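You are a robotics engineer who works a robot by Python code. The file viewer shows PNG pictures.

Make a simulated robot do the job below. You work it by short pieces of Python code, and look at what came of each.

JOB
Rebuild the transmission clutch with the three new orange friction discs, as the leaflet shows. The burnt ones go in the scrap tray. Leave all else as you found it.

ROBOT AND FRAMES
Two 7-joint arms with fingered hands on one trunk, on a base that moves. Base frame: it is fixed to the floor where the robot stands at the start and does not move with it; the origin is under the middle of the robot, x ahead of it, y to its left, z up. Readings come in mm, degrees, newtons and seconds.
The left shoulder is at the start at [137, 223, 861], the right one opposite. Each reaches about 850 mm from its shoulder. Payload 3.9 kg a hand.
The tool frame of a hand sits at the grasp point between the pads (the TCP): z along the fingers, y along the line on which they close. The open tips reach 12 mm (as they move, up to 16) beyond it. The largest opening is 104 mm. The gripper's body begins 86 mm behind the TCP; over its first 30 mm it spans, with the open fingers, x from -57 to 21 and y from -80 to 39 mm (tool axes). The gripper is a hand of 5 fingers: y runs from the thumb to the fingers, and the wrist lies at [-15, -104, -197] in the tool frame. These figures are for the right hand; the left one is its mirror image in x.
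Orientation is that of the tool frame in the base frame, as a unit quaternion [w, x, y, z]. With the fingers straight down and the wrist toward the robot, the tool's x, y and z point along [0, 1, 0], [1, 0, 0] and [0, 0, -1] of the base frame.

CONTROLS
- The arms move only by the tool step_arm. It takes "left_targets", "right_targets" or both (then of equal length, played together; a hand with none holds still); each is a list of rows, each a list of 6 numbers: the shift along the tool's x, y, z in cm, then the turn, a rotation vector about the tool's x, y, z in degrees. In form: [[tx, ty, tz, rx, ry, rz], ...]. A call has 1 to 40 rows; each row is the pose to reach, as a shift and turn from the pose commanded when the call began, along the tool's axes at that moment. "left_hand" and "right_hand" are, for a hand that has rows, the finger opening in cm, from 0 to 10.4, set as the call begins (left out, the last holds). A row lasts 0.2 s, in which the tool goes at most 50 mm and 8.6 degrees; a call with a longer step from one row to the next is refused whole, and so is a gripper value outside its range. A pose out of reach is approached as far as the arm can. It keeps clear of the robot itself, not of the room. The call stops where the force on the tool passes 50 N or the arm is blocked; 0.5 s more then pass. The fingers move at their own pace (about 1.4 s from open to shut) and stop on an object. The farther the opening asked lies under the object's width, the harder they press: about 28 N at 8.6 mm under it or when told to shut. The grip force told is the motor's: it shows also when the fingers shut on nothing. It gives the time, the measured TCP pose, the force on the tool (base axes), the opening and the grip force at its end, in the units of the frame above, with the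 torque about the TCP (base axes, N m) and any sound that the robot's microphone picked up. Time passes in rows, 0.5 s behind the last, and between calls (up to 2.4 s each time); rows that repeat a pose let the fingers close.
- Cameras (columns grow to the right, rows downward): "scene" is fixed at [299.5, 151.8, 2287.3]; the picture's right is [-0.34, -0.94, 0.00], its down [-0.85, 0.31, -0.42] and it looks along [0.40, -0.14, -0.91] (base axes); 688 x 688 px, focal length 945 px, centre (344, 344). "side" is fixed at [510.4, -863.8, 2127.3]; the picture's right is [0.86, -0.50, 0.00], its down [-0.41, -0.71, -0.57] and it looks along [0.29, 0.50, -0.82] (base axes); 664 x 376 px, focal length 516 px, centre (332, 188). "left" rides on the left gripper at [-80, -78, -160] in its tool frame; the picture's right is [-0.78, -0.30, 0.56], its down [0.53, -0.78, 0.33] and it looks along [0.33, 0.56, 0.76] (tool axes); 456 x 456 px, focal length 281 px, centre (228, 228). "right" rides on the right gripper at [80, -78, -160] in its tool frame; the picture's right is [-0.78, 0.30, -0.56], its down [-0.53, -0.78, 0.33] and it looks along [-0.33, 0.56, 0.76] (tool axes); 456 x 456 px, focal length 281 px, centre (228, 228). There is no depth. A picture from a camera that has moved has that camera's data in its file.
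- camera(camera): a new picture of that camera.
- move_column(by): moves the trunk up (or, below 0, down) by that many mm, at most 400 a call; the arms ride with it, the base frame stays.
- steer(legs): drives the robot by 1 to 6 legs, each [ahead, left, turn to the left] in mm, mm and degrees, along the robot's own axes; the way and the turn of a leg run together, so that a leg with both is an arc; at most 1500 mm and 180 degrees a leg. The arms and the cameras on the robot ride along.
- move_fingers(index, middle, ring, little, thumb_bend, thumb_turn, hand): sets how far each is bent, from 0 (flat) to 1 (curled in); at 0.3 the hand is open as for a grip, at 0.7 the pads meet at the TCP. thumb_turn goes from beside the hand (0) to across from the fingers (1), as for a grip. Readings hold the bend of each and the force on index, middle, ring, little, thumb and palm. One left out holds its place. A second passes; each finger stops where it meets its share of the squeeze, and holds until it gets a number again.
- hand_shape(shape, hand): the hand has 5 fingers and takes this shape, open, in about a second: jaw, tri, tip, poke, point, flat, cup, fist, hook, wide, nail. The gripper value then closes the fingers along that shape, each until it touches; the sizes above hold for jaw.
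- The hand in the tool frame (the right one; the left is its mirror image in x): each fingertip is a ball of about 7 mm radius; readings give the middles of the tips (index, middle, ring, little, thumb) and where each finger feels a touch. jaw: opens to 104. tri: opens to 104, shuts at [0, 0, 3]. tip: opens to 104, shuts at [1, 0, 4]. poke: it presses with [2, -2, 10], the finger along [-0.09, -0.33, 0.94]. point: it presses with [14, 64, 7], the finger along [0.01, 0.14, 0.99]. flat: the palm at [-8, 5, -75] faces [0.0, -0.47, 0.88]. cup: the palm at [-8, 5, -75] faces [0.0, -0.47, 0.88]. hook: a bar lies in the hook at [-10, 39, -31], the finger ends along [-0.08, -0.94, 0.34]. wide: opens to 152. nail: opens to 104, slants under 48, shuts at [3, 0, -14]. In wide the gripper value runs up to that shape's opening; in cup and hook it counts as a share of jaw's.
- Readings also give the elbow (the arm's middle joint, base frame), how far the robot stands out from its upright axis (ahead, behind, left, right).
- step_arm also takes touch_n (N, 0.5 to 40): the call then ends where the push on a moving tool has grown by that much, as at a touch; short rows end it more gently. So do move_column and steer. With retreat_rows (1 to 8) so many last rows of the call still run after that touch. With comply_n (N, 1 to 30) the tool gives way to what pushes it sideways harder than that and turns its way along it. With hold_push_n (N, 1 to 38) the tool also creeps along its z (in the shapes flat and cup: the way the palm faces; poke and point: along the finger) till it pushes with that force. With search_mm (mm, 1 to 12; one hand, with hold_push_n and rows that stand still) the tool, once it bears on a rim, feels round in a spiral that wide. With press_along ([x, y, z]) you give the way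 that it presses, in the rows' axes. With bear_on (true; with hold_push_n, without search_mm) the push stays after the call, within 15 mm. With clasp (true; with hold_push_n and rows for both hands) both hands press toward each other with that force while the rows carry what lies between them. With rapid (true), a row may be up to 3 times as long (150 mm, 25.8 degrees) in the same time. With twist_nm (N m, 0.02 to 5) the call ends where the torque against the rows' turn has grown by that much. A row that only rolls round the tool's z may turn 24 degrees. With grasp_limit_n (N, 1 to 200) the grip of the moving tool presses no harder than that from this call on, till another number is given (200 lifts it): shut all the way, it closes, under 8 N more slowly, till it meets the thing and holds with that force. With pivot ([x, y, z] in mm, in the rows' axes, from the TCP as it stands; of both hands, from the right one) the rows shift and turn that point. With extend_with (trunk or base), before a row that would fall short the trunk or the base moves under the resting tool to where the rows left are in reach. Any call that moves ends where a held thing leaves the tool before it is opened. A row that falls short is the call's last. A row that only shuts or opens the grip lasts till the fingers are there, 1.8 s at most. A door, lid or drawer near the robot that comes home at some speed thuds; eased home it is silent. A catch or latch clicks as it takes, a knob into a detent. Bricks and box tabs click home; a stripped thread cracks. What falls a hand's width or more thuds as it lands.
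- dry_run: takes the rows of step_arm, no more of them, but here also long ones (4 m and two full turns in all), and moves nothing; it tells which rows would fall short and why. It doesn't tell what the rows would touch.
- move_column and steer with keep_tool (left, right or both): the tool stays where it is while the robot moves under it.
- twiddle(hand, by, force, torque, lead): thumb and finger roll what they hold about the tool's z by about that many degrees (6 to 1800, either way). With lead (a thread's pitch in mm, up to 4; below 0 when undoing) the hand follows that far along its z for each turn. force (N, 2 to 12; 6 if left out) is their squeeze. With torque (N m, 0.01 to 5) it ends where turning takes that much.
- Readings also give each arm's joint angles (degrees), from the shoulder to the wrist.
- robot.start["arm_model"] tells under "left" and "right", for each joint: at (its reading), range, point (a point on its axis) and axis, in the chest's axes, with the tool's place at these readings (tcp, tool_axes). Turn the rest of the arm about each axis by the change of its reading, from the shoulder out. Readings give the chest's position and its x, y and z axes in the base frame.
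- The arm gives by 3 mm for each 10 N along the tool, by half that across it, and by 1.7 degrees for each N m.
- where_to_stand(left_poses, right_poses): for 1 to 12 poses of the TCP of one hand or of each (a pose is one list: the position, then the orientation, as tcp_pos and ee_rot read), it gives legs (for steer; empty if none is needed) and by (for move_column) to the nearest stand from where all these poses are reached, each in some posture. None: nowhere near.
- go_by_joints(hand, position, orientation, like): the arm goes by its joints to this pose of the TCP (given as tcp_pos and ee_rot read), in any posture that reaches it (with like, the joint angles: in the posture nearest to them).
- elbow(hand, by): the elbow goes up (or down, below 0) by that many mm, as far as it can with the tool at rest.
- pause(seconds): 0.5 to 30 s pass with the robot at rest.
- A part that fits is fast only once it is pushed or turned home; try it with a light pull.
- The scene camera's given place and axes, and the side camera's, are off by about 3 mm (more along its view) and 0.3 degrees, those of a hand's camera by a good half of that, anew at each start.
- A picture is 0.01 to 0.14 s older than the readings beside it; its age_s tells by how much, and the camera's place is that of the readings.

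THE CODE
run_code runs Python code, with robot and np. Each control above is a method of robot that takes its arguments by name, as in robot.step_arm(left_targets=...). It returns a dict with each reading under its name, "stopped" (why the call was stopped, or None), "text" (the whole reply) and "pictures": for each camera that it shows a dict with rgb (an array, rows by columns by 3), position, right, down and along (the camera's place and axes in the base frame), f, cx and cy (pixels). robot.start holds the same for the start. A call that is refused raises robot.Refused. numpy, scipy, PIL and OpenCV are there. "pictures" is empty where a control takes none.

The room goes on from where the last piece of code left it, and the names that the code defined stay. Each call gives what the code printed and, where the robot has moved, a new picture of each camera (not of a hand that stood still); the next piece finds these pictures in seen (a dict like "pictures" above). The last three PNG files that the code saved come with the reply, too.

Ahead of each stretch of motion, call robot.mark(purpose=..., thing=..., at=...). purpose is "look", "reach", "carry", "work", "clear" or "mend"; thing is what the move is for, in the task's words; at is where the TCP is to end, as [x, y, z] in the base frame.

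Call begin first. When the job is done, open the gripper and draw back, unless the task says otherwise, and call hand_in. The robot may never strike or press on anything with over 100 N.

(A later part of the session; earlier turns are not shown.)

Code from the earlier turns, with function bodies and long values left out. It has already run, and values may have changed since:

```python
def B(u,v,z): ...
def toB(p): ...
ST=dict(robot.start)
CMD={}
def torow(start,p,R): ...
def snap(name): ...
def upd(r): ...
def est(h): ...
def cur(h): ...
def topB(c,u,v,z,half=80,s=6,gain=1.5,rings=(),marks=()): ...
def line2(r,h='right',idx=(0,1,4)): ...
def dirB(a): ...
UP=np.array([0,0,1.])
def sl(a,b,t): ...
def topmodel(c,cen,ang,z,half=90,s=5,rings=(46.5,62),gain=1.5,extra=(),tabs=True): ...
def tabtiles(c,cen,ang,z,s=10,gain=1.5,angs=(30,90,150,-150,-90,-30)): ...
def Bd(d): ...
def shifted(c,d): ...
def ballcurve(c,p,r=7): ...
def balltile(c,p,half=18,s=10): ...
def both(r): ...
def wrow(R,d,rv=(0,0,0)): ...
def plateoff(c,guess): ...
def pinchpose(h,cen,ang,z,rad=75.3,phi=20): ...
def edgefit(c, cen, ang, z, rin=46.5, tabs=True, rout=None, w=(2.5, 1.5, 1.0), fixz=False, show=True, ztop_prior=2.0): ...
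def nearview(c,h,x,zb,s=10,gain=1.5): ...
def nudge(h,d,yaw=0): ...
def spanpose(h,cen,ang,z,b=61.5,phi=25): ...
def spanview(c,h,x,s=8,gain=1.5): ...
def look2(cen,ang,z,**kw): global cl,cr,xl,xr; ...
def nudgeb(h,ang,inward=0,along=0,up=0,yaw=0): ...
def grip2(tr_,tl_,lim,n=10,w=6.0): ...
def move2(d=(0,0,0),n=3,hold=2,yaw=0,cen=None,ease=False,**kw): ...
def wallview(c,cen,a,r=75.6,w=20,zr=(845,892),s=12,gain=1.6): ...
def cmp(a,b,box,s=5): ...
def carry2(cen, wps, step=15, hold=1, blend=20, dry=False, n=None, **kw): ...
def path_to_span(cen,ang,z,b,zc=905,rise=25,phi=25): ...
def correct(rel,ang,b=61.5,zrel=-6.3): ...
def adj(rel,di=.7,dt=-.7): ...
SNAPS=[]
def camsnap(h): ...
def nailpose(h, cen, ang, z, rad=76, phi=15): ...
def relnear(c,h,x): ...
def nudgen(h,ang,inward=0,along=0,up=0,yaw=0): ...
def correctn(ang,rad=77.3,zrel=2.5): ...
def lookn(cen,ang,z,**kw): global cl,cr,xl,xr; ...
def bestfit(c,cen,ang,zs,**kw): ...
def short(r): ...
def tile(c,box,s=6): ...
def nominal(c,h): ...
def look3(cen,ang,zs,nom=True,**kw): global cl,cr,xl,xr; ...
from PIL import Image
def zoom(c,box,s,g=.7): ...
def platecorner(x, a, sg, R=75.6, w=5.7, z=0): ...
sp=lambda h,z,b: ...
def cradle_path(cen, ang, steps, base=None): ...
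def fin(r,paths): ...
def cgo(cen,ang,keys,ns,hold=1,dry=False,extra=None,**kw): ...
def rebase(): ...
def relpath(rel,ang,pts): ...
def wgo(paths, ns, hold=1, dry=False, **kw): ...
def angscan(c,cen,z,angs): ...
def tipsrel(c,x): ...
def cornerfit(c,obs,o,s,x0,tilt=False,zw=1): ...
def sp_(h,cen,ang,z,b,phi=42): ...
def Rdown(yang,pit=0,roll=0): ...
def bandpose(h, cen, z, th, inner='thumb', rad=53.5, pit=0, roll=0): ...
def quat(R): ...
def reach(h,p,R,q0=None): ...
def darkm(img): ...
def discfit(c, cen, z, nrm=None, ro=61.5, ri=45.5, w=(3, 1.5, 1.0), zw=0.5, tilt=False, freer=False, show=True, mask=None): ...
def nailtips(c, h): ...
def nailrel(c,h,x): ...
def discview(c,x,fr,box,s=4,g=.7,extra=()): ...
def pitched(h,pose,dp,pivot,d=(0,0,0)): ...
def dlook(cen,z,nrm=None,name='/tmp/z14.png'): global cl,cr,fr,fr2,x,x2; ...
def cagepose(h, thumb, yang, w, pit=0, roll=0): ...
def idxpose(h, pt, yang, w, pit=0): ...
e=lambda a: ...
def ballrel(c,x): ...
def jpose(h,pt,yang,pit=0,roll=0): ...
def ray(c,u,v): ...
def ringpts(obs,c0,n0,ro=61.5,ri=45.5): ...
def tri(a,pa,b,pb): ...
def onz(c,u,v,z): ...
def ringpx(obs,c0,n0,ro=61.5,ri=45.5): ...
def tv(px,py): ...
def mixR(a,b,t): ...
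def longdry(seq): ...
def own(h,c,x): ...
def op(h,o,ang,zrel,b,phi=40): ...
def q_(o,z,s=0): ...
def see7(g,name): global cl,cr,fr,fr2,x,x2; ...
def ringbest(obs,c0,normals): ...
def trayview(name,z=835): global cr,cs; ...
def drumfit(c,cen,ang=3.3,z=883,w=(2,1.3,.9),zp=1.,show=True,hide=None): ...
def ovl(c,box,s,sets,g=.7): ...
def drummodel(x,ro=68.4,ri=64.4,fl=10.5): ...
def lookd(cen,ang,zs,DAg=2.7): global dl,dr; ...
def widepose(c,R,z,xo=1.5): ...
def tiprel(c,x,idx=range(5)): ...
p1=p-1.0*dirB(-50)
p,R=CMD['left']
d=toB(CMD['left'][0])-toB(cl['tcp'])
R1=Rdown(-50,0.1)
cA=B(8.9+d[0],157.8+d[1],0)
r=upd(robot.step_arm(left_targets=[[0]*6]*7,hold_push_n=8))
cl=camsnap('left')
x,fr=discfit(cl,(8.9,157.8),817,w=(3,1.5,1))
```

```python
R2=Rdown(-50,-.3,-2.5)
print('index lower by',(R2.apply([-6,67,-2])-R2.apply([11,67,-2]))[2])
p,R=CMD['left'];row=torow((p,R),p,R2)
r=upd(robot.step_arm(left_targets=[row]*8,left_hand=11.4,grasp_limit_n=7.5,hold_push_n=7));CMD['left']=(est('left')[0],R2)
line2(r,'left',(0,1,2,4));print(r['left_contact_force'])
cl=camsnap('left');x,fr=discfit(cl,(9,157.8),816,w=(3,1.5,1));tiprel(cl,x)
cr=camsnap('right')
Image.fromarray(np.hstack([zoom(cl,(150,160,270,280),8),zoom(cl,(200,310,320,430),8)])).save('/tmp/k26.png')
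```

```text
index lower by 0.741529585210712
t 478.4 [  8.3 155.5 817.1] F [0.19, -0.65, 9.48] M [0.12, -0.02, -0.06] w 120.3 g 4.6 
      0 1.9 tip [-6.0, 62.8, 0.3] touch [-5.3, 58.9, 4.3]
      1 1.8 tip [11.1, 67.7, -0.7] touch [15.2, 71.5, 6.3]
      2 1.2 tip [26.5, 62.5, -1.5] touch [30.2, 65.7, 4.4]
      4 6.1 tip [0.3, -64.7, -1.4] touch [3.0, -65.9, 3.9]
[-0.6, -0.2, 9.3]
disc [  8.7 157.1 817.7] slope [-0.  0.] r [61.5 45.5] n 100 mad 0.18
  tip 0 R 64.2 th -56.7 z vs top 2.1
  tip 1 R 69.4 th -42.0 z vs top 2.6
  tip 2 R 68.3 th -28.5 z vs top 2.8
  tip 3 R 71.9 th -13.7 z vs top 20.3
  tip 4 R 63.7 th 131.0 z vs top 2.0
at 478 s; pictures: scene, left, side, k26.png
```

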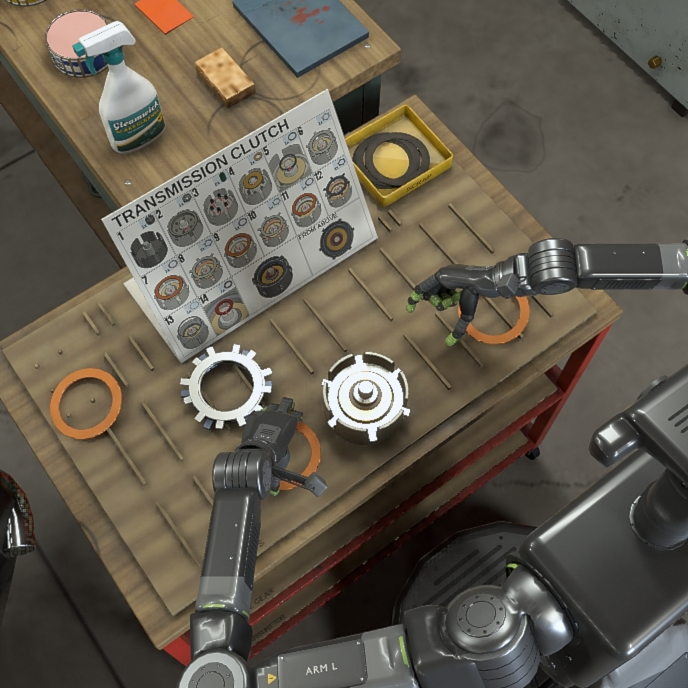

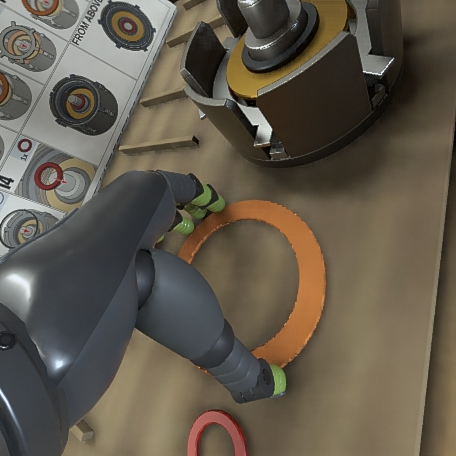

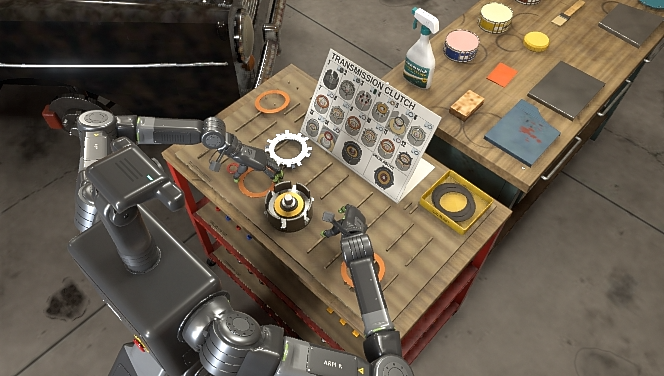

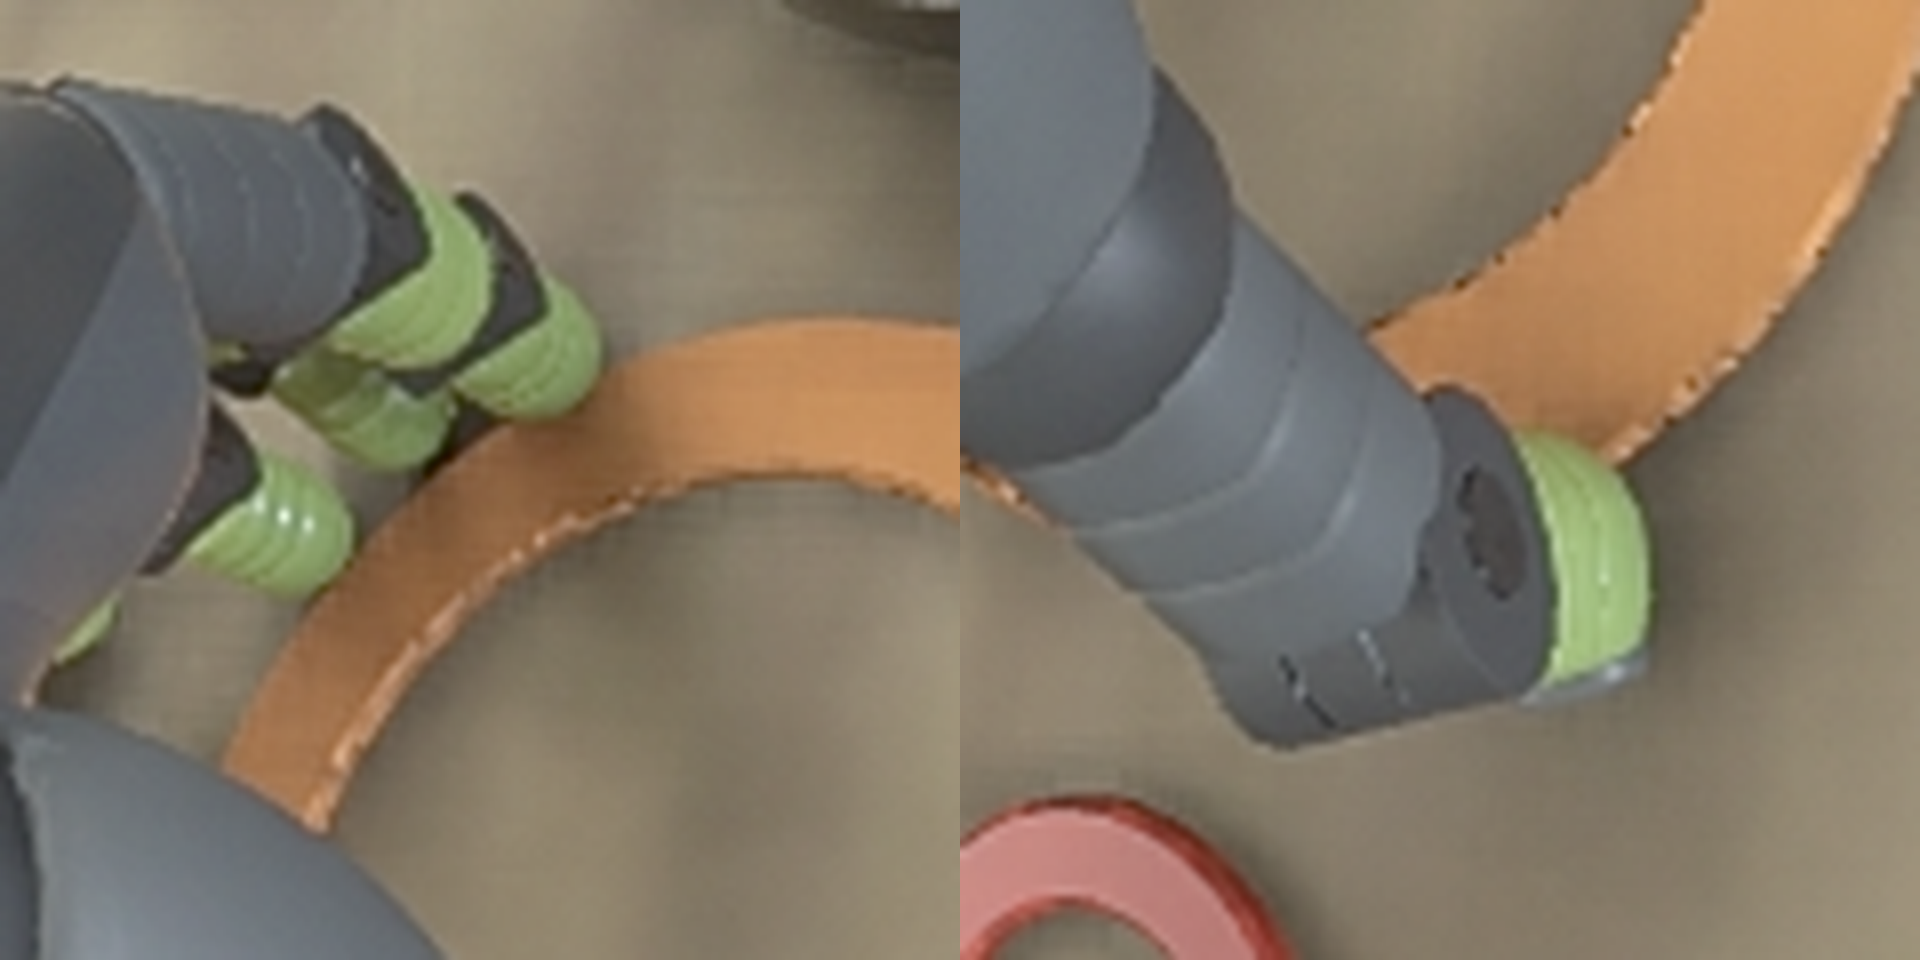

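```python
p,R=CMD['left']
robot.mark(purpose='carry',thing='new friction disc',at=list(p+10*UP))
r=wgo({'left':[(p+1*UP,R),(p+9*UP,R)]},[3,4],hold=2)
line2(r,'left',(0,1,2,4))
cl=camsnap('left')
for z0 in(818,825): x,fr=discfit(cl,(8.9,157.8),z0,w=(3,1.5,1),tilt=False)
Image.fromarray(np.hstack([zoom(cl,(150,160,270,280),8),zoom(cl,(200,310,320,430),8)])).save('/tmp/k27.png')
```

```text
t 480.6 [  6.5 156.2 822.8] F [-0.3, 0.29, 0.93] M [0.04, 0.07, -0.01] w 114.8 g 6.4 
      0 0.3 tip [-6.0, 58.6, 2.0] touch [-5.0, 58.6, 7.4]
      1 0.4 tip [11.0, 63.0, 0.8] touch [11.3, 60.6, 6.6]
      4 1.6 tip [-1.2, -56.5, 1.2] touch [-0.3, -57.7, 6.7]
[-1.8  0.7 -3.4] [-0.8, 1.6, 1.9] [62.1, 64.1, -75.9, 104.9, 85.0, -43.9, -14.5]
t 480.6 [  6.5 156.2 822.8] F [-0.3, 0.29, 0.93] M [0.04, 0.07, -0.01] w 114.8 g 6.4 
      0 0.3 tip [-6.0, 58.6, 2.0] touch [-5.0, 58.6, 7.4]
      1 0.4 tip [11.0, 63.0, 0.8] touch [11.3, 60.6, 6.6]
      2 0.0 tip [26.8, 65.0, -1.5] touch None
      4 1.6 tip [-1.2, -56.5, 1.2] touch [-0.3, -57.7, 6.7]
disc [  9.7 157.3 817.7] slope [-0. -0.] r [61.5 45.5] n 97 mad 0.18
disc [  7.3 157.5 825.1] slope [-0.  0.] r [61.5 45.5] n 70 mad 0.29
at 481 s; pictures: scene, left, side, k27.png
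```

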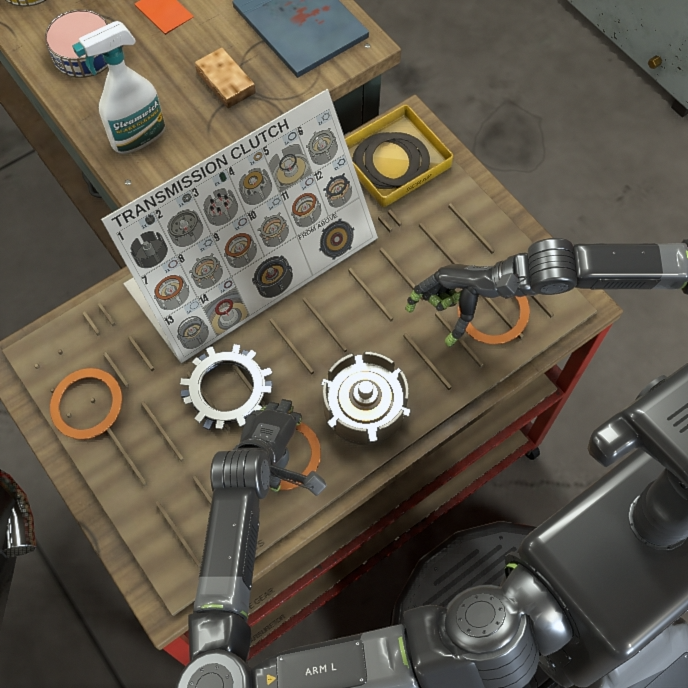

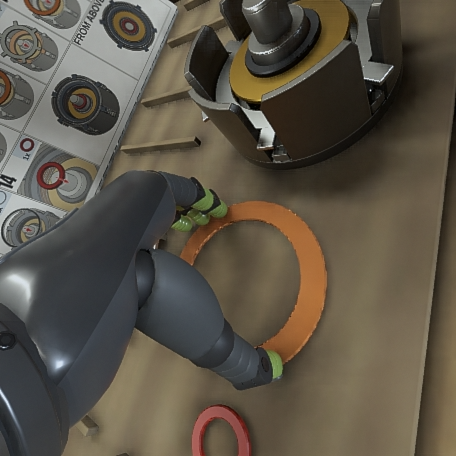

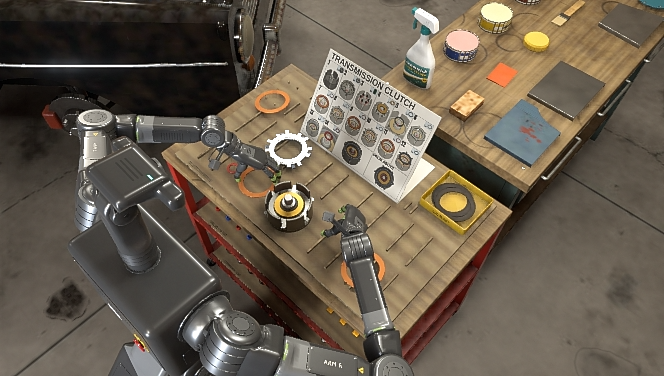

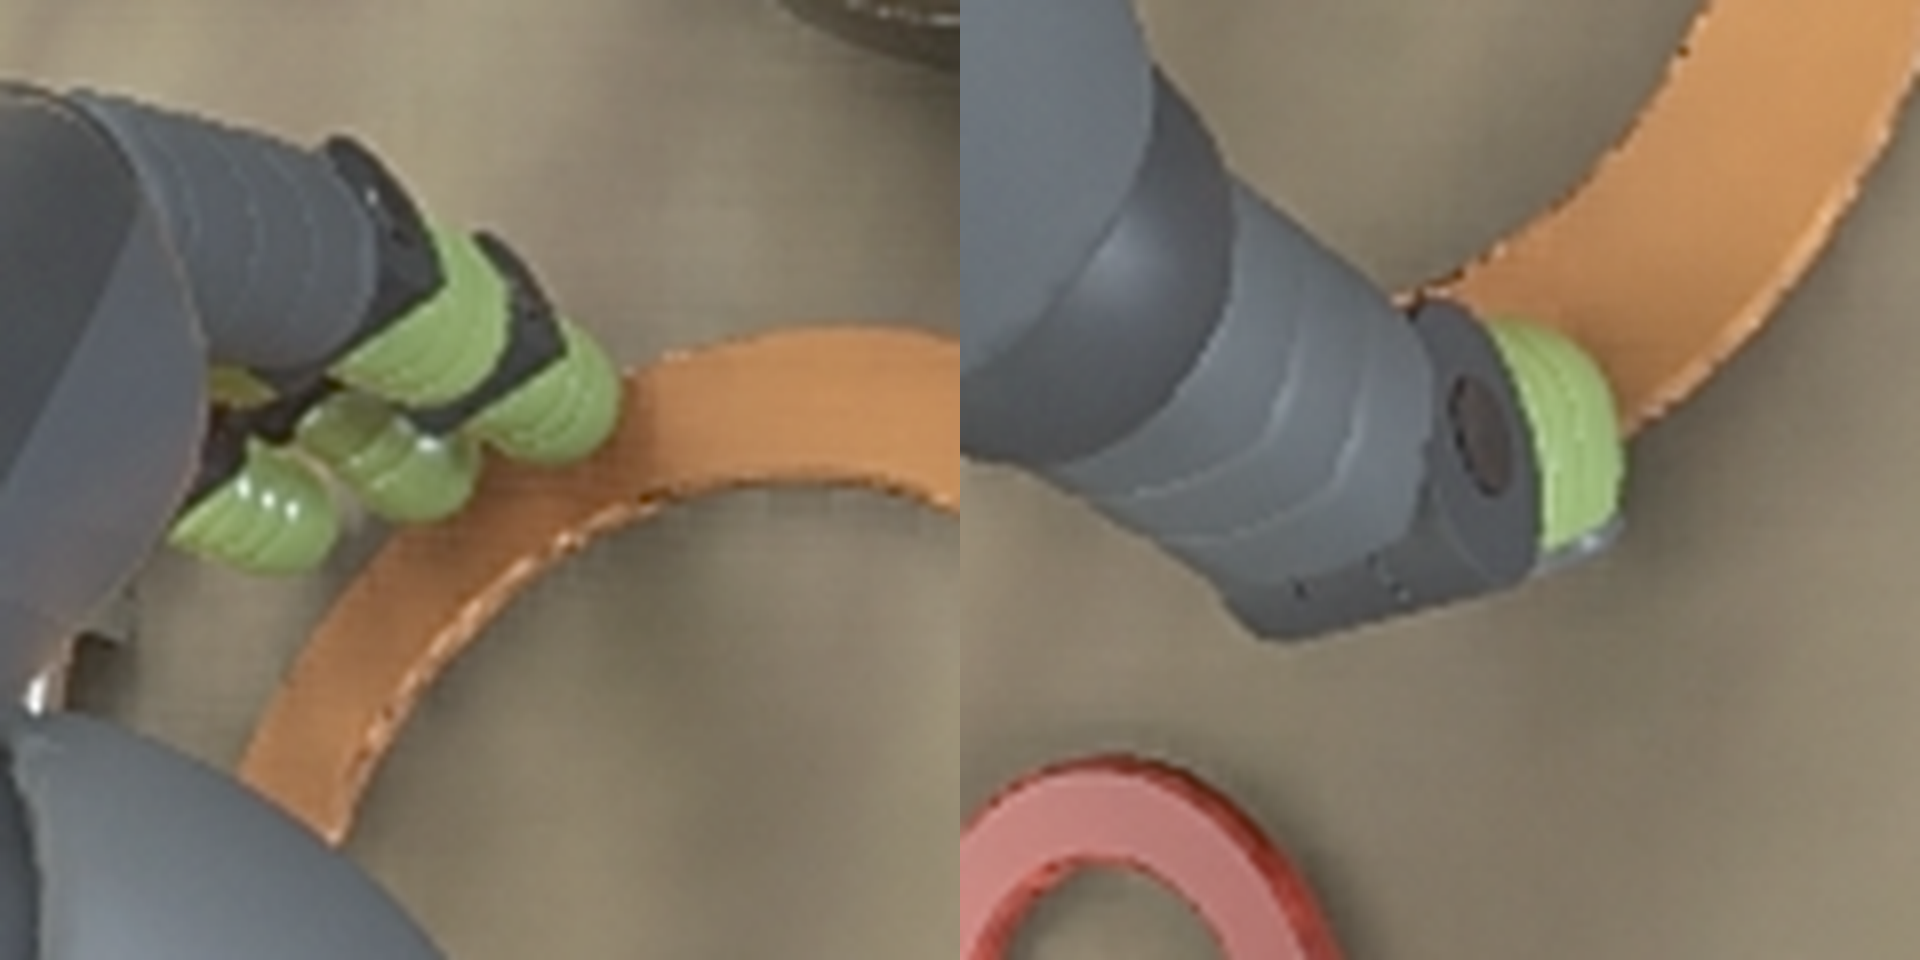

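```python
cs=snap('scene');cd=snap('side');cr=camsnap('right')
zb=814
a=topB(cs,-90,170,zb,half=90,s=5,gain=1.2);b=topB(cl,-90,170,zb,half=90,s=5,gain=1.2)
Image.fromarray(np.hstack([a,b])).save('/tmp/k28.png')
old=[c for h,c in SNAPS if h=='right' and 413<c['clock']<415][-1]
print(toB(old['position']),toB(cl['position']),toB(cs['position']),toB(cd['position']))
Image.fromarray(np.hstack([topB(old,-90,60,zb,half=90,s=5,gain=2.5),topB(cd,-90,60,zb,half=90,s=5,gain=1.2)])).save('/tmp/k29.png')
```

```text
[-234.27029608  -61.774221    974.60227827] [-98.14200271 170.93870744 986.5724316 ] [-438.6193371   373.71598344 2290.66786468] [-524.02827807 -662.57427433 2129.79626023]
at 481 s; pictures: k28.png, k29.png
```

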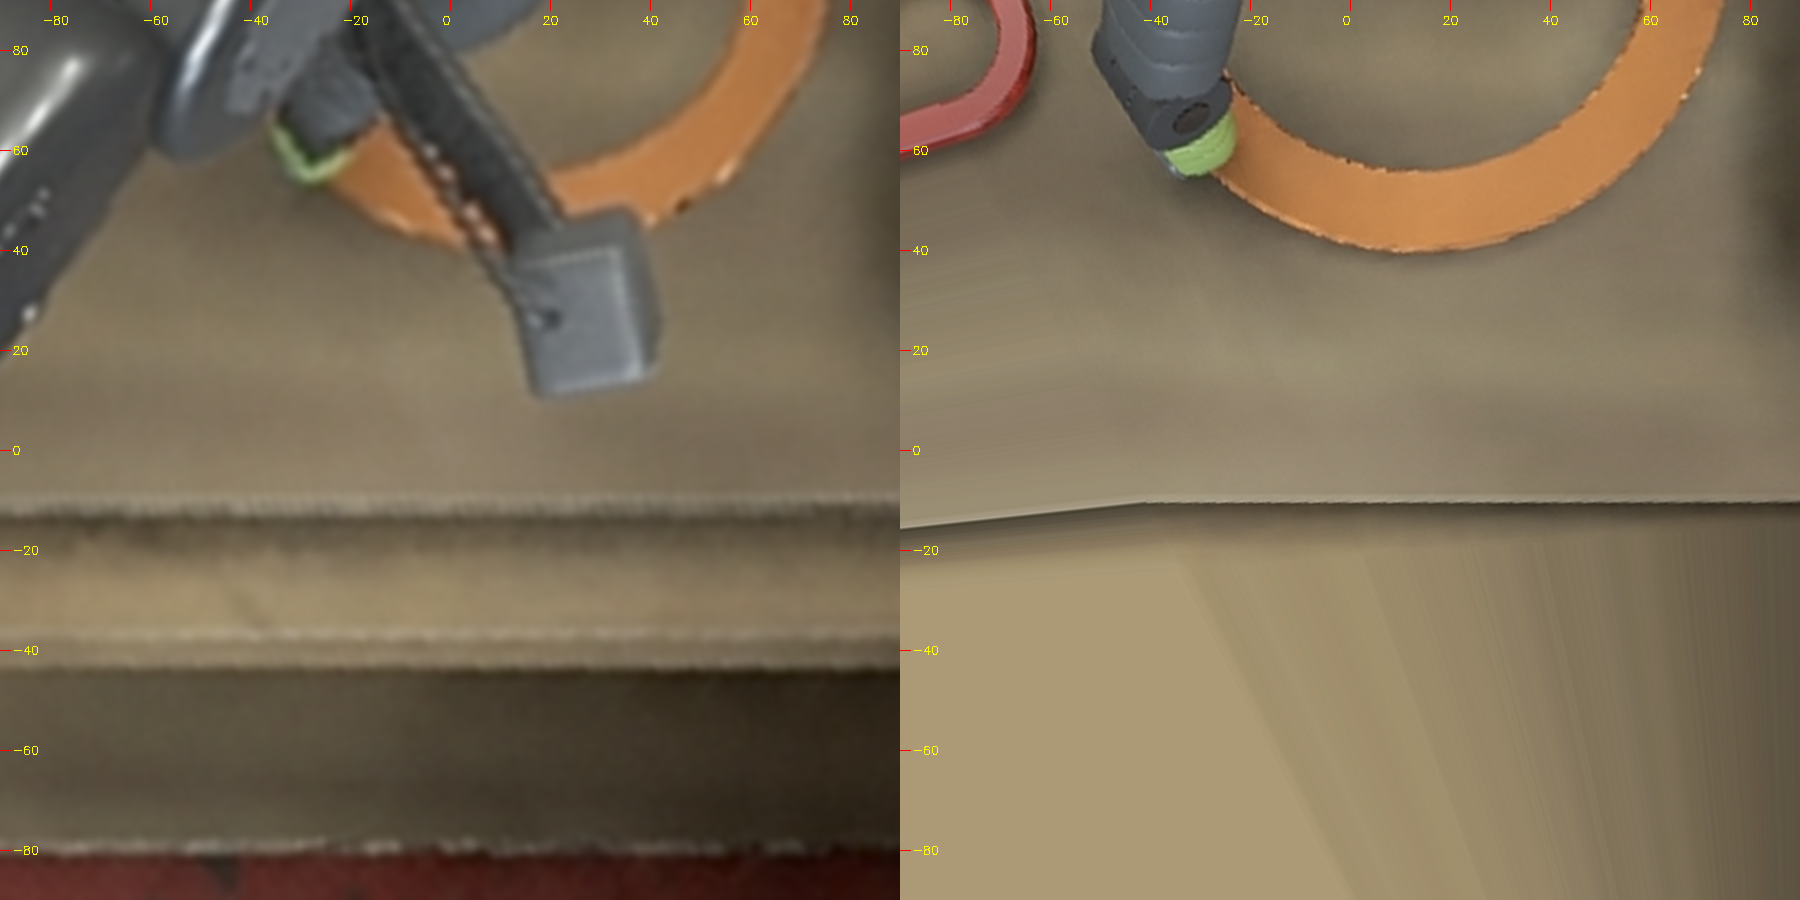

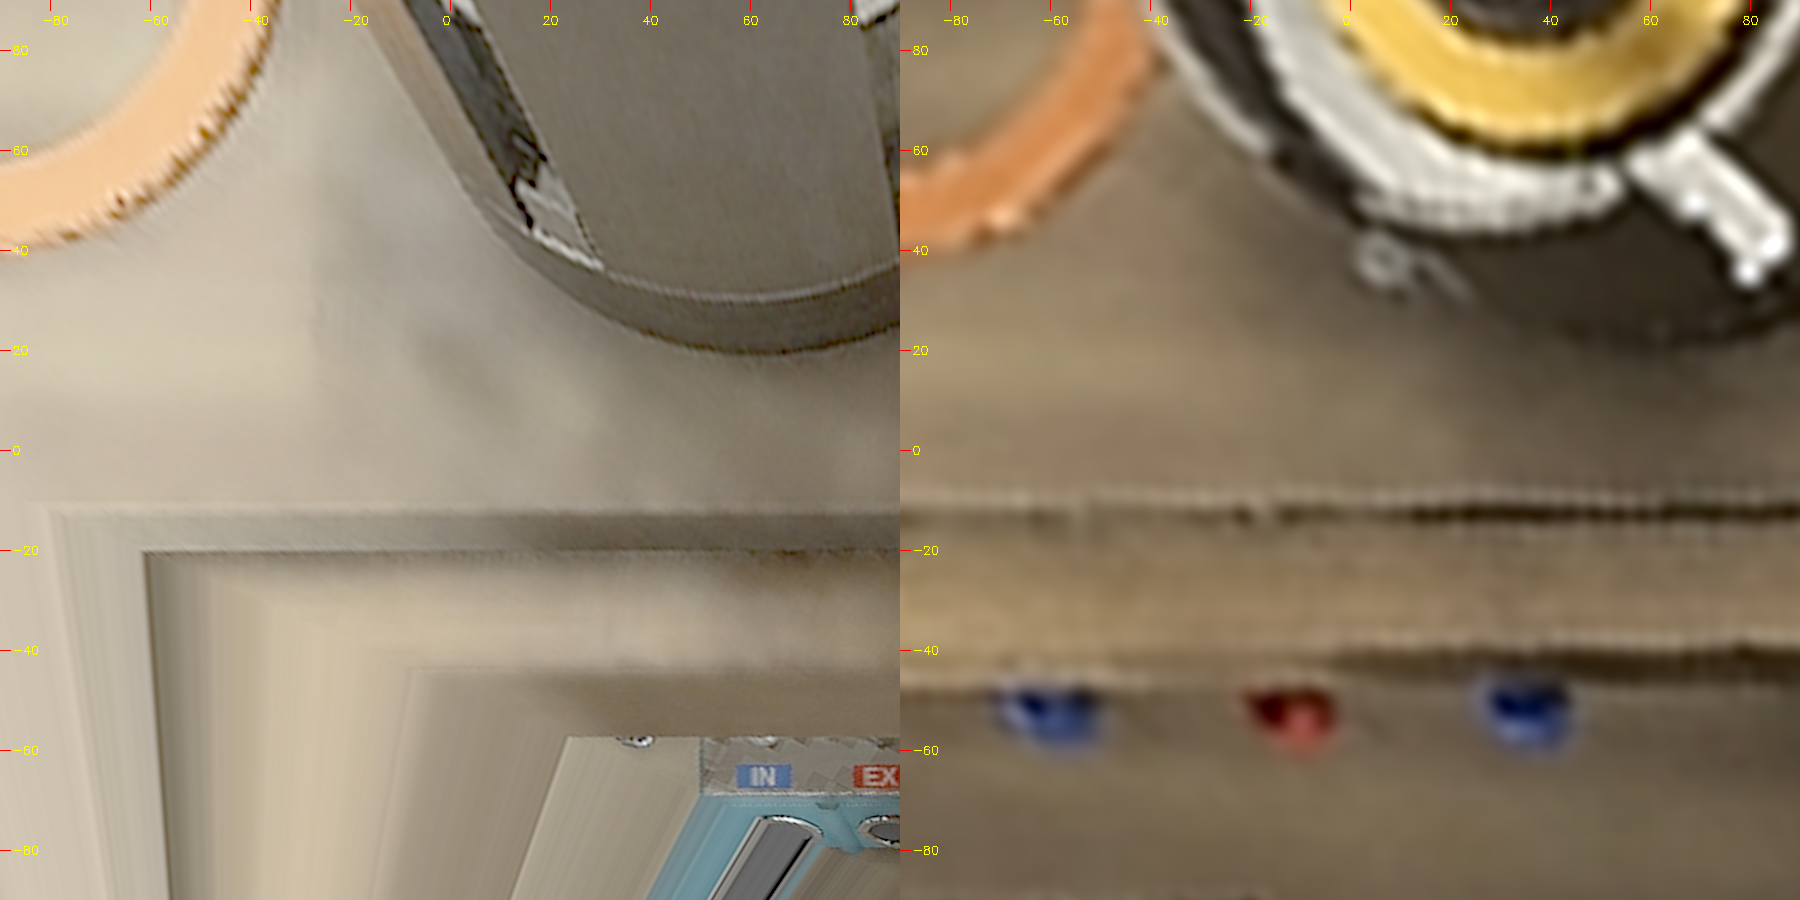

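```python
print(toB(ST['left_elbow']) if 'left_elbow' in ST else '')
for yaw,pit,z in[(-35,-29,800),(-25,-29,800),(-35,-3,815),(-15,-29,800)]:
    P=(B(-118,185,z),Rdown(yaw,pit))
    print(yaw,pit,reach('left',*P),robot.dry_run(left_targets=[torow(CMD['left'],B(-100,170,860),Rdown(-45,-10)),torow(CMD['left'],*P)])['text'][:200].replace('\n',' '))
p,R=est('left')[0],CMD['left'][1];CMD['left']=(p,R)
robot.mark(purpose='work',thing='new friction disc',at=list(p+Bd((-30,5,0))))
r=wgo({'left':[(p-1*UP,R),(p+Bd((-30,5,-1)),R)]},[2,6],hold=0,hold_push_n=4)
line2(r,'left',(0,1,2,4))
cl=camsnap('left')
for g in((-20.5,162.3),(-10,160),(9,157.5)): x,fr=discfit(cl,g,817.5,w=(5,2,1))
```

```text
[-283.4257515   427.51679895 1080.1       ]
-35 -29 (array([ 42.,  88., -94., 125.,  95.,  23., -36.]), np.float64(0.0)) every row is in reach left fingertips at the last pose, as now bent (base frame): [[704.0, 42.0, 822.0], [713.0, 57.0, 825.0], [718.0, 73.0, 828.0], [710.0, 91.0, 843.0], [609.0, 80.0, 766.0]]
-25 -29 (array([ 40.,  87., -96., 130., 116.,  34., -55.]), np.float64(0.0)) every row is in reach left fingertips at the last pose, as now bent (base frame): [[707.0, 51.0, 822.0], [713.0, 67.0, 825.0], [716.0, 83.0, 828.0], [704.0, 100.0, 843.0], [608.0, 71.0, 766.0]]
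-35 -3 (array([ 49.,  86., -80., 132.,  43., -31.,  30.]), np.float64(0.0)) every row is in reach left fingertips at the last pose, as now bent (base frame): [[710.0, 40.0, 811.0], [720.0, 55.0, 813.0], [726.0, 70.0, 816.0], [725.0, 86.0, 834.0], [602.0, 82.0, 806.0]]
-15 -29 (array([ 38.,  83., -97., 133., 127.,  47., -64.]), np.float64(0.0)) every row is in reach left fingertips at the last pose, as now bent (base frame): [[709.0, 60.0, 822.0], [712.0, 77.0, 825.0], [712.0, 93.0, 828.0], [698.0, 108.0, 843.0], [607.0, 63.0, 766.0]]
t 482.2 [  1.3 156.3 822. ] F None M [-0.02, -0.1, -0.04] w 111.1 g 0.0 stopped in row 6 (left hand): the held thing left the tool; the commanded pose is now the measured one
      0 0.0 tip [-6.1, 61.1, 1.0] touch None
      1 1.8 tip [10.0, 63.9, 0.6] touch [11.1, 63.8, 7.3]
      4 0.0 tip [-0.3, -64.4, -1.1] touch None
[24.7 -4.9  0.3] [-0.9, 0.3, 1.7] [61.2, 65.2, -75.7, 106.3, 84.5, -42.6, -14.1]
t 482.2 [  1.3 156.3 822. ] F None M [-0.02, -0.1, -0.04] w 111.1 g 0.0 stopped in row 6 (left hand): the held thing left the tool; the commanded pose is now the measured one
      0 0.0 tip [-6.1, 61.1, 1.0] touch None
      1 1.8 tip [10.0, 63.9, 0.6] touch [11.1, 63.8, 7.3]
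      2 0.0 tip [26.9, 65.3, -2.8] touch None
      4 0.0 tip [-0.3, -64.4, -1.1] touch None
disc [-15.3 161.6 814.2] slope [-0.  0.] r [61.5 45.5] n 23 mad 0.55
disc [ -6.1 160.2 815.1] slope [ 0. -0.] r [61.5 45.5] n 58 mad 0.42
disc [  9.9 158.3 816.3] slope [-0. -0.] r [61.5 45.5] n 94 mad 0.16
at 482 s; pictures: scene, left, side
```

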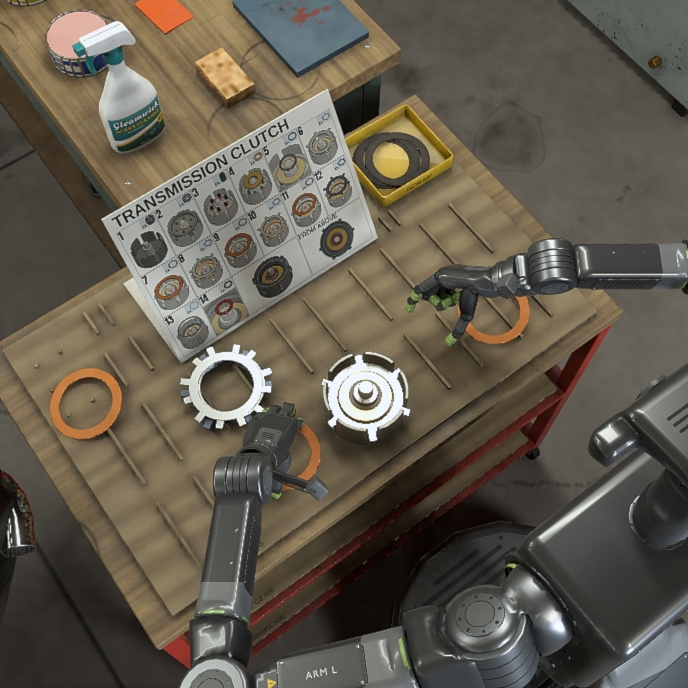

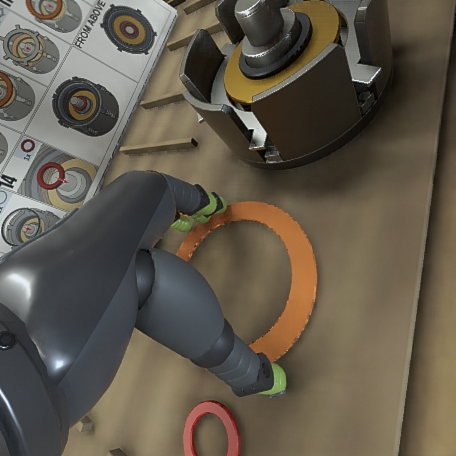

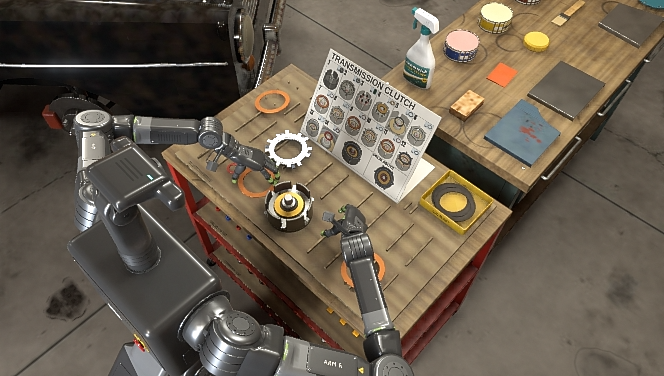

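```python
p,R=CMD['left'];RN=Rdown(-25,0)
thA=157;bp=np.array([9.8+53.5*np.cos(np.radians(thA)),157.8+53.5*np.sin(np.radians(thA))])
def nailpose(h,pt,z,R): return (B(pt[0],pt[1],z)-R.apply([(2 if h=='right' else -2),-.5,0]),R)
robot.mark(purpose='reach',thing='new friction disc',at=list(nailpose('left',bp,812,RN)[0]))
r=wgo({'left':[(p+Bd((-6,2,16)),R),(B(-25,168,848),mixR(R,RN,.6))]},[2,3],hold=0,left_hand=11.8,grasp_limit_n=5)
r=upd(robot.hand_shape(shape='nail',hand='left'))
r=wgo({'left':[nailpose('left',bp,838,RN),nailpose('left',bp,813,RN)]},[4,4],hold=1,left_hand=2.8)
cl=camsnap('left');x,fr=discfit(cl,(9.8,157.8),817,w=(3,1.5,1));nailrel(cl,'left',x);ballrel(cl,x)
Image.fromarray(discview(cl,x,fr,(156,100,456,400),3,extra=nailtips(cl,'left'))).save('/tmp/k30.png')
```

```text
t 483.8 [-24.4 167.9 848.1] F None M [0.01, -0.02, -0.01] w 117.3 g 0.1 
      0 0.0 tip [-6.0, 64.1, -0.6] touch None
      1 0.0 tip [11.3, 66.1, 0.0] touch None
      4 0.0 tip [0.4, -65.9, -1.7] touch None
[ 0.6 -0.1  0.1] [0.2, -0.1, -0.2] [60.4, 71.8, -74.2, 119.5, 64.1, -45.3, 17.1]
t 486.8 [-37.8 182.3 812.8] F None M [-0.02, -0.04, -0.04] w 28.5 g 0.0 
      0 0.0 tip [-2.4, 21.0, -14.3] touch None
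      1 0.0 tip [9.1, -4.1, -47.1] touch None
      4 0.0 tip [-1.9, -22.2, -15.0] touch None
[ 0.3  2.  -0.2] [-0.4, 0.1, 0.3] [53.7, 72.7, -74.8, 121.6, 47.7, -44.6, 35.0]
disc [  8.5 156.6 817.8] slope [-0. -0.] r [61.5 45.5] n 94 mad 0.22
   I R 37.0 th 155.5 z vs top 2.6
   T R 68.2 th 154.8 z vs top 3.5
  ball I R 31.0 th 155.6 z vs top 9.6
  ball T R 74.1 th 154.8 z vs top 10.5
at 487 s; pictures: scene, left, side, k30.png
```

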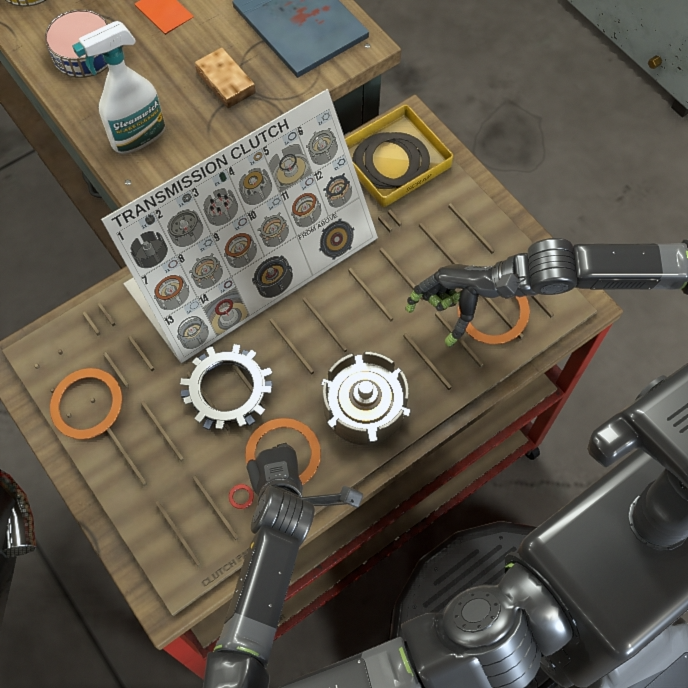

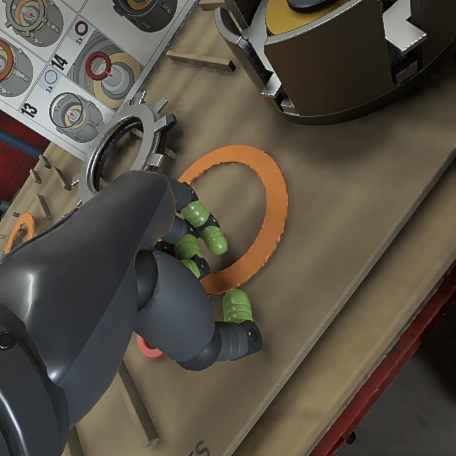

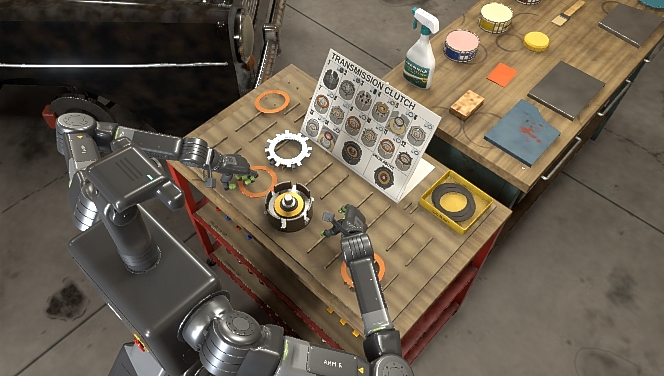

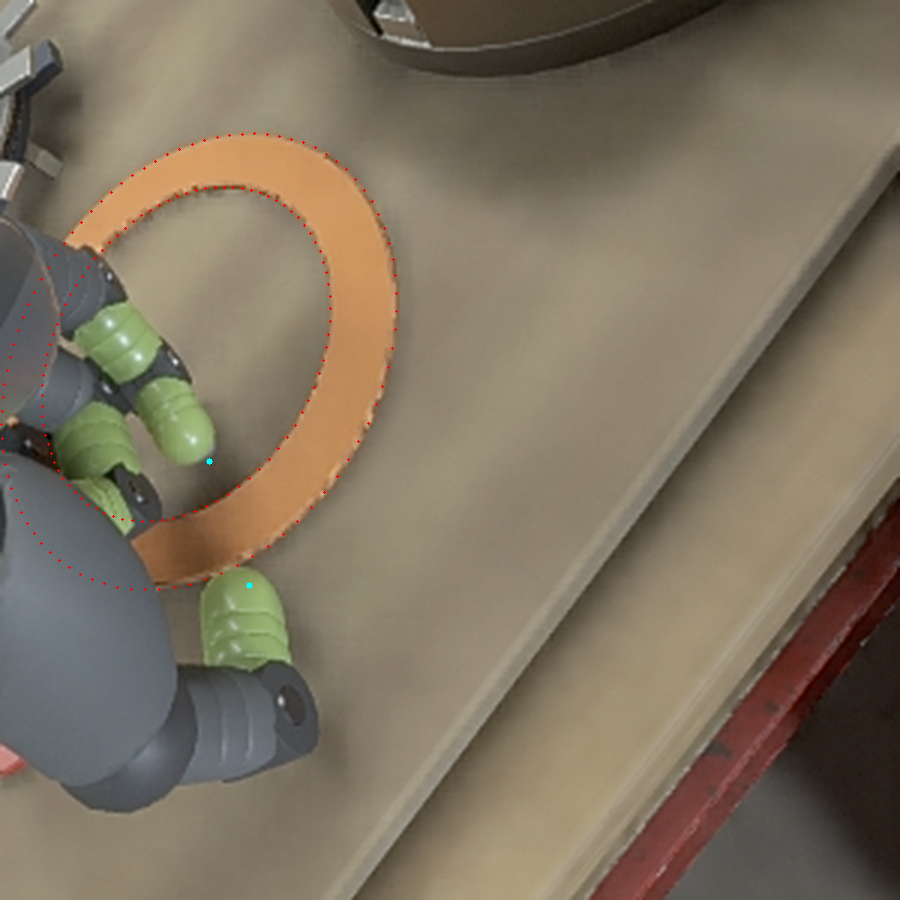

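```python
p,R=CMD['left'];RN=Rdown(-25,-1);p1=p+.9*dirB(155)-4*UP
r=wgo({'left':[(p1,RN)]},[2],hold=5,hold_push_n=3);line2(r,'left',(0,4))
r=upd(robot.step_arm(left_targets=[[0]*6]*6,left_hand=0,grasp_limit_n=5,hold_push_n=3));CMD['left']=(est('left')[0],RN)
line2(r,'left',(0,4))
cl=camsnap('left');x,fr=discfit(cl,(8.5,156.6),817.5,w=(3,1.5,1));nailrel(cl,'left',x);ballrel(cl,x)
Image.fromarray(zoom(cl,(170,190,310,360),6)).save('/tmp/k31.png')
```

```text
t 488.8 [-39.1 182.7 805.3] F [-0.55, 0.66, 3.43] M [-0.01, 0.02, 0.0] w 27.8 g 0.1 
      0 1.7 tip [-2.4, 21.0, -14.3] touch [-5.6, 17.4, -7.2]
      1 0.0 tip [9.1, -4.1, -47.1] touch None
      4 2.8 tip [-1.9, -22.2, -15.0] touch [0.3, -22.9, -6.8]
[-0.2  2.  -3.7] [-1.3, 0.1, 4.1] [52.0, 73.0, -74.9, 121.4, 44.9, -42.2, 36.4]
t 488.8 [-39.1 182.7 805.3] F [-0.55, 0.66, 3.43] M [-0.01, 0.02, 0.0] w 27.8 g 0.1 
      0 1.7 tip [-2.4, 21.0, -14.3] touch [-5.6, 17.4, -7.2]
      4 2.8 tip [-1.9, -22.2, -15.0] touch [0.3, -22.9, -6.8]
t 490.5 [-38.7 182.  804.8] F [-0.23, 0.2, 2.83] M [0.0, 0.01, -0.01] w 11.2 g 5.7 
      0 3.8 tip [-3.4, 12.8, -14.1] touch [-0.6, 8.7, -8.1]
      4 4.0 tip [-1.9, -12.8, -15.6] touch [-0.3, -9.2, -8.0]
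disc [  7.3 156.8 816. ] slope [-0. -0.] r [61.5 45.5] n 99 mad 0.19
   I R 44.8 th 155.4 z vs top -3.7
   T R 58.4 th 153.8 z vs top -2.5
  ball I R 38.9 th 155.5 z vs top 3.4
  ball T R 64.5 th 153.9 z vs top 4.4
at 491 s; pictures: scene, left, side, k31.png
```

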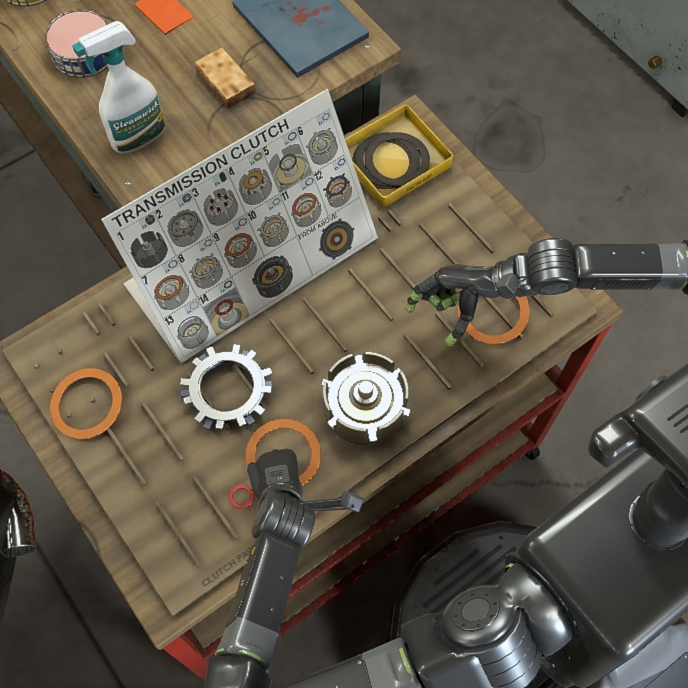

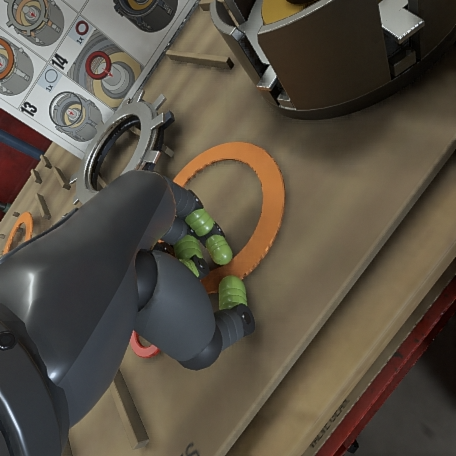

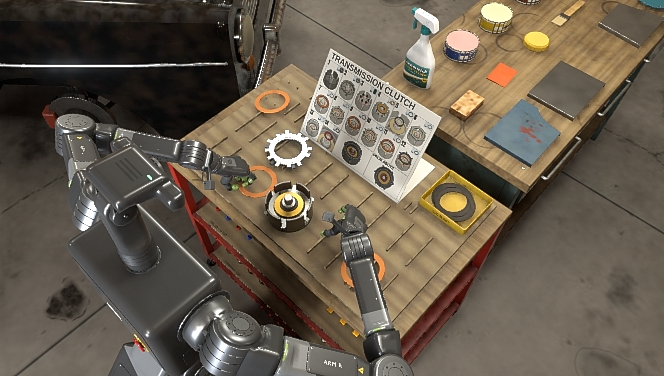

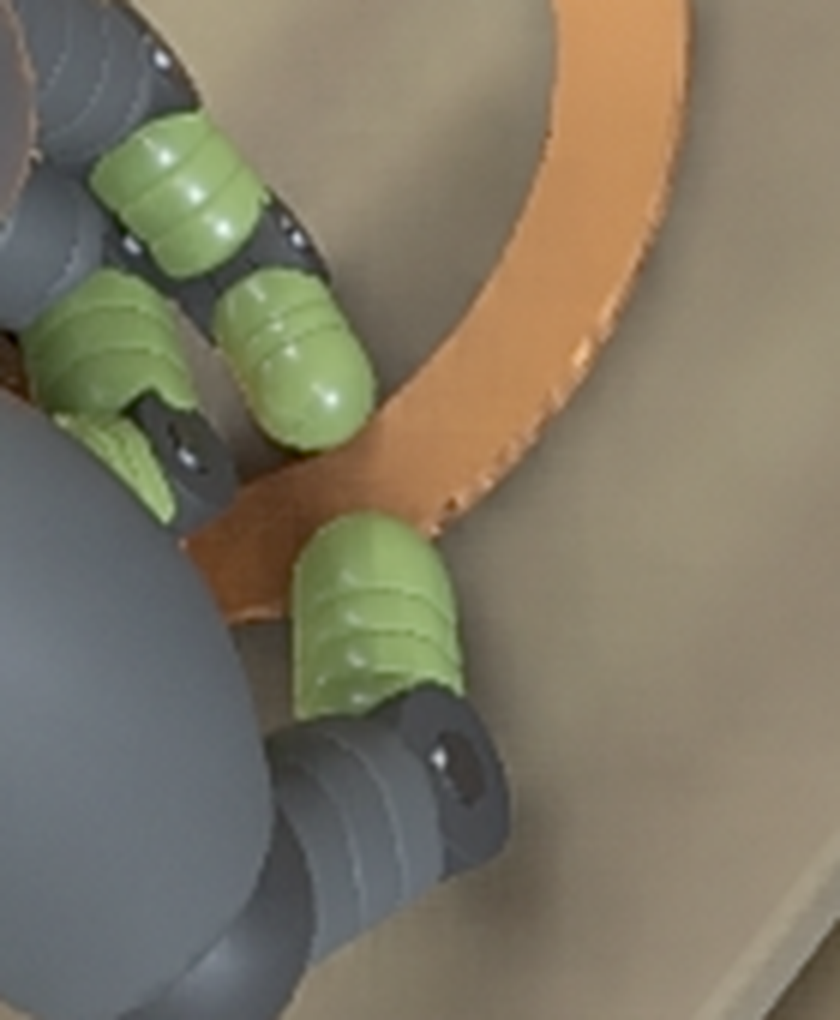

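```python
p,R=CMD['left'];RN2=Rdown(-19,-1)
W=[(p+Bd((-4,0,1.6)),R),(p+Bd((-88,3,1.6)),RN2)]
robot.mark(purpose='work',thing='new friction disc',at=list(W[-1][0]))
r=wgo({'left':W},[2,11],hold=1);line2(r,'left',(0,4))
cl=camsnap('left');x,fr=discfit(cl,(-78,167),817,w=(7,3,1.5,1));x,fr=discfit(cl,x[:2],817,w=(3,1.5,1));nailrel(cl,'left',x);ballrel(cl,x)
Image.fromarray(discview(cl,x,fr,(126,100,426,400),3)).save('/tmp/k32.png')
```

```text
t 493.8 [-127.6  184.3  804.9] F None M [-0.01, -0.02, 0.04] w 11.1 g 5.0 
      0 3.7 tip [-3.4, 12.8, -14.1] touch [-0.8, 7.6, -8.0]
      1 0.0 tip [8.6, -2.9, -56.4] touch None
      4 4.1 tip [-3.0, -13.2, -15.0] touch [-0.2, -7.1, -9.0]
[-0.9 -0.7 -1.5] [0.0, -0.5, 0.7] [40.8, 83.5, -75.1, 137.6, 23.3, -44.4, 59.1]
t 493.8 [-127.6  184.3  804.9] F None M [-0.01, -0.02, 0.04] w 11.1 g 5.0 
      0 3.7 tip [-3.4, 12.8, -14.1] touch [-0.8, 7.6, -8.0]
      4 4.1 tip [-3.0, -13.2, -15.0] touch [-0.2, -7.1, -9.0]
disc [-75.9 166.  815.5] slope [-0. -0.] r [61.5 45.5] n 96 mad 0.23
disc [-76.  166.  815.6] slope [-0.  0.] r [61.5 45.5] n 95 mad 0.24
   I R 45.7 th 163.4 z vs top -1.9
   T R 59.7 th 162.5 z vs top -1.3
  ball I R 39.9 th 163.8 z vs top 5.2
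  ball T R 65.9 th 162.3 z vs top 5.6
at 494 s; pictures: scene, left, side, k32.png
```

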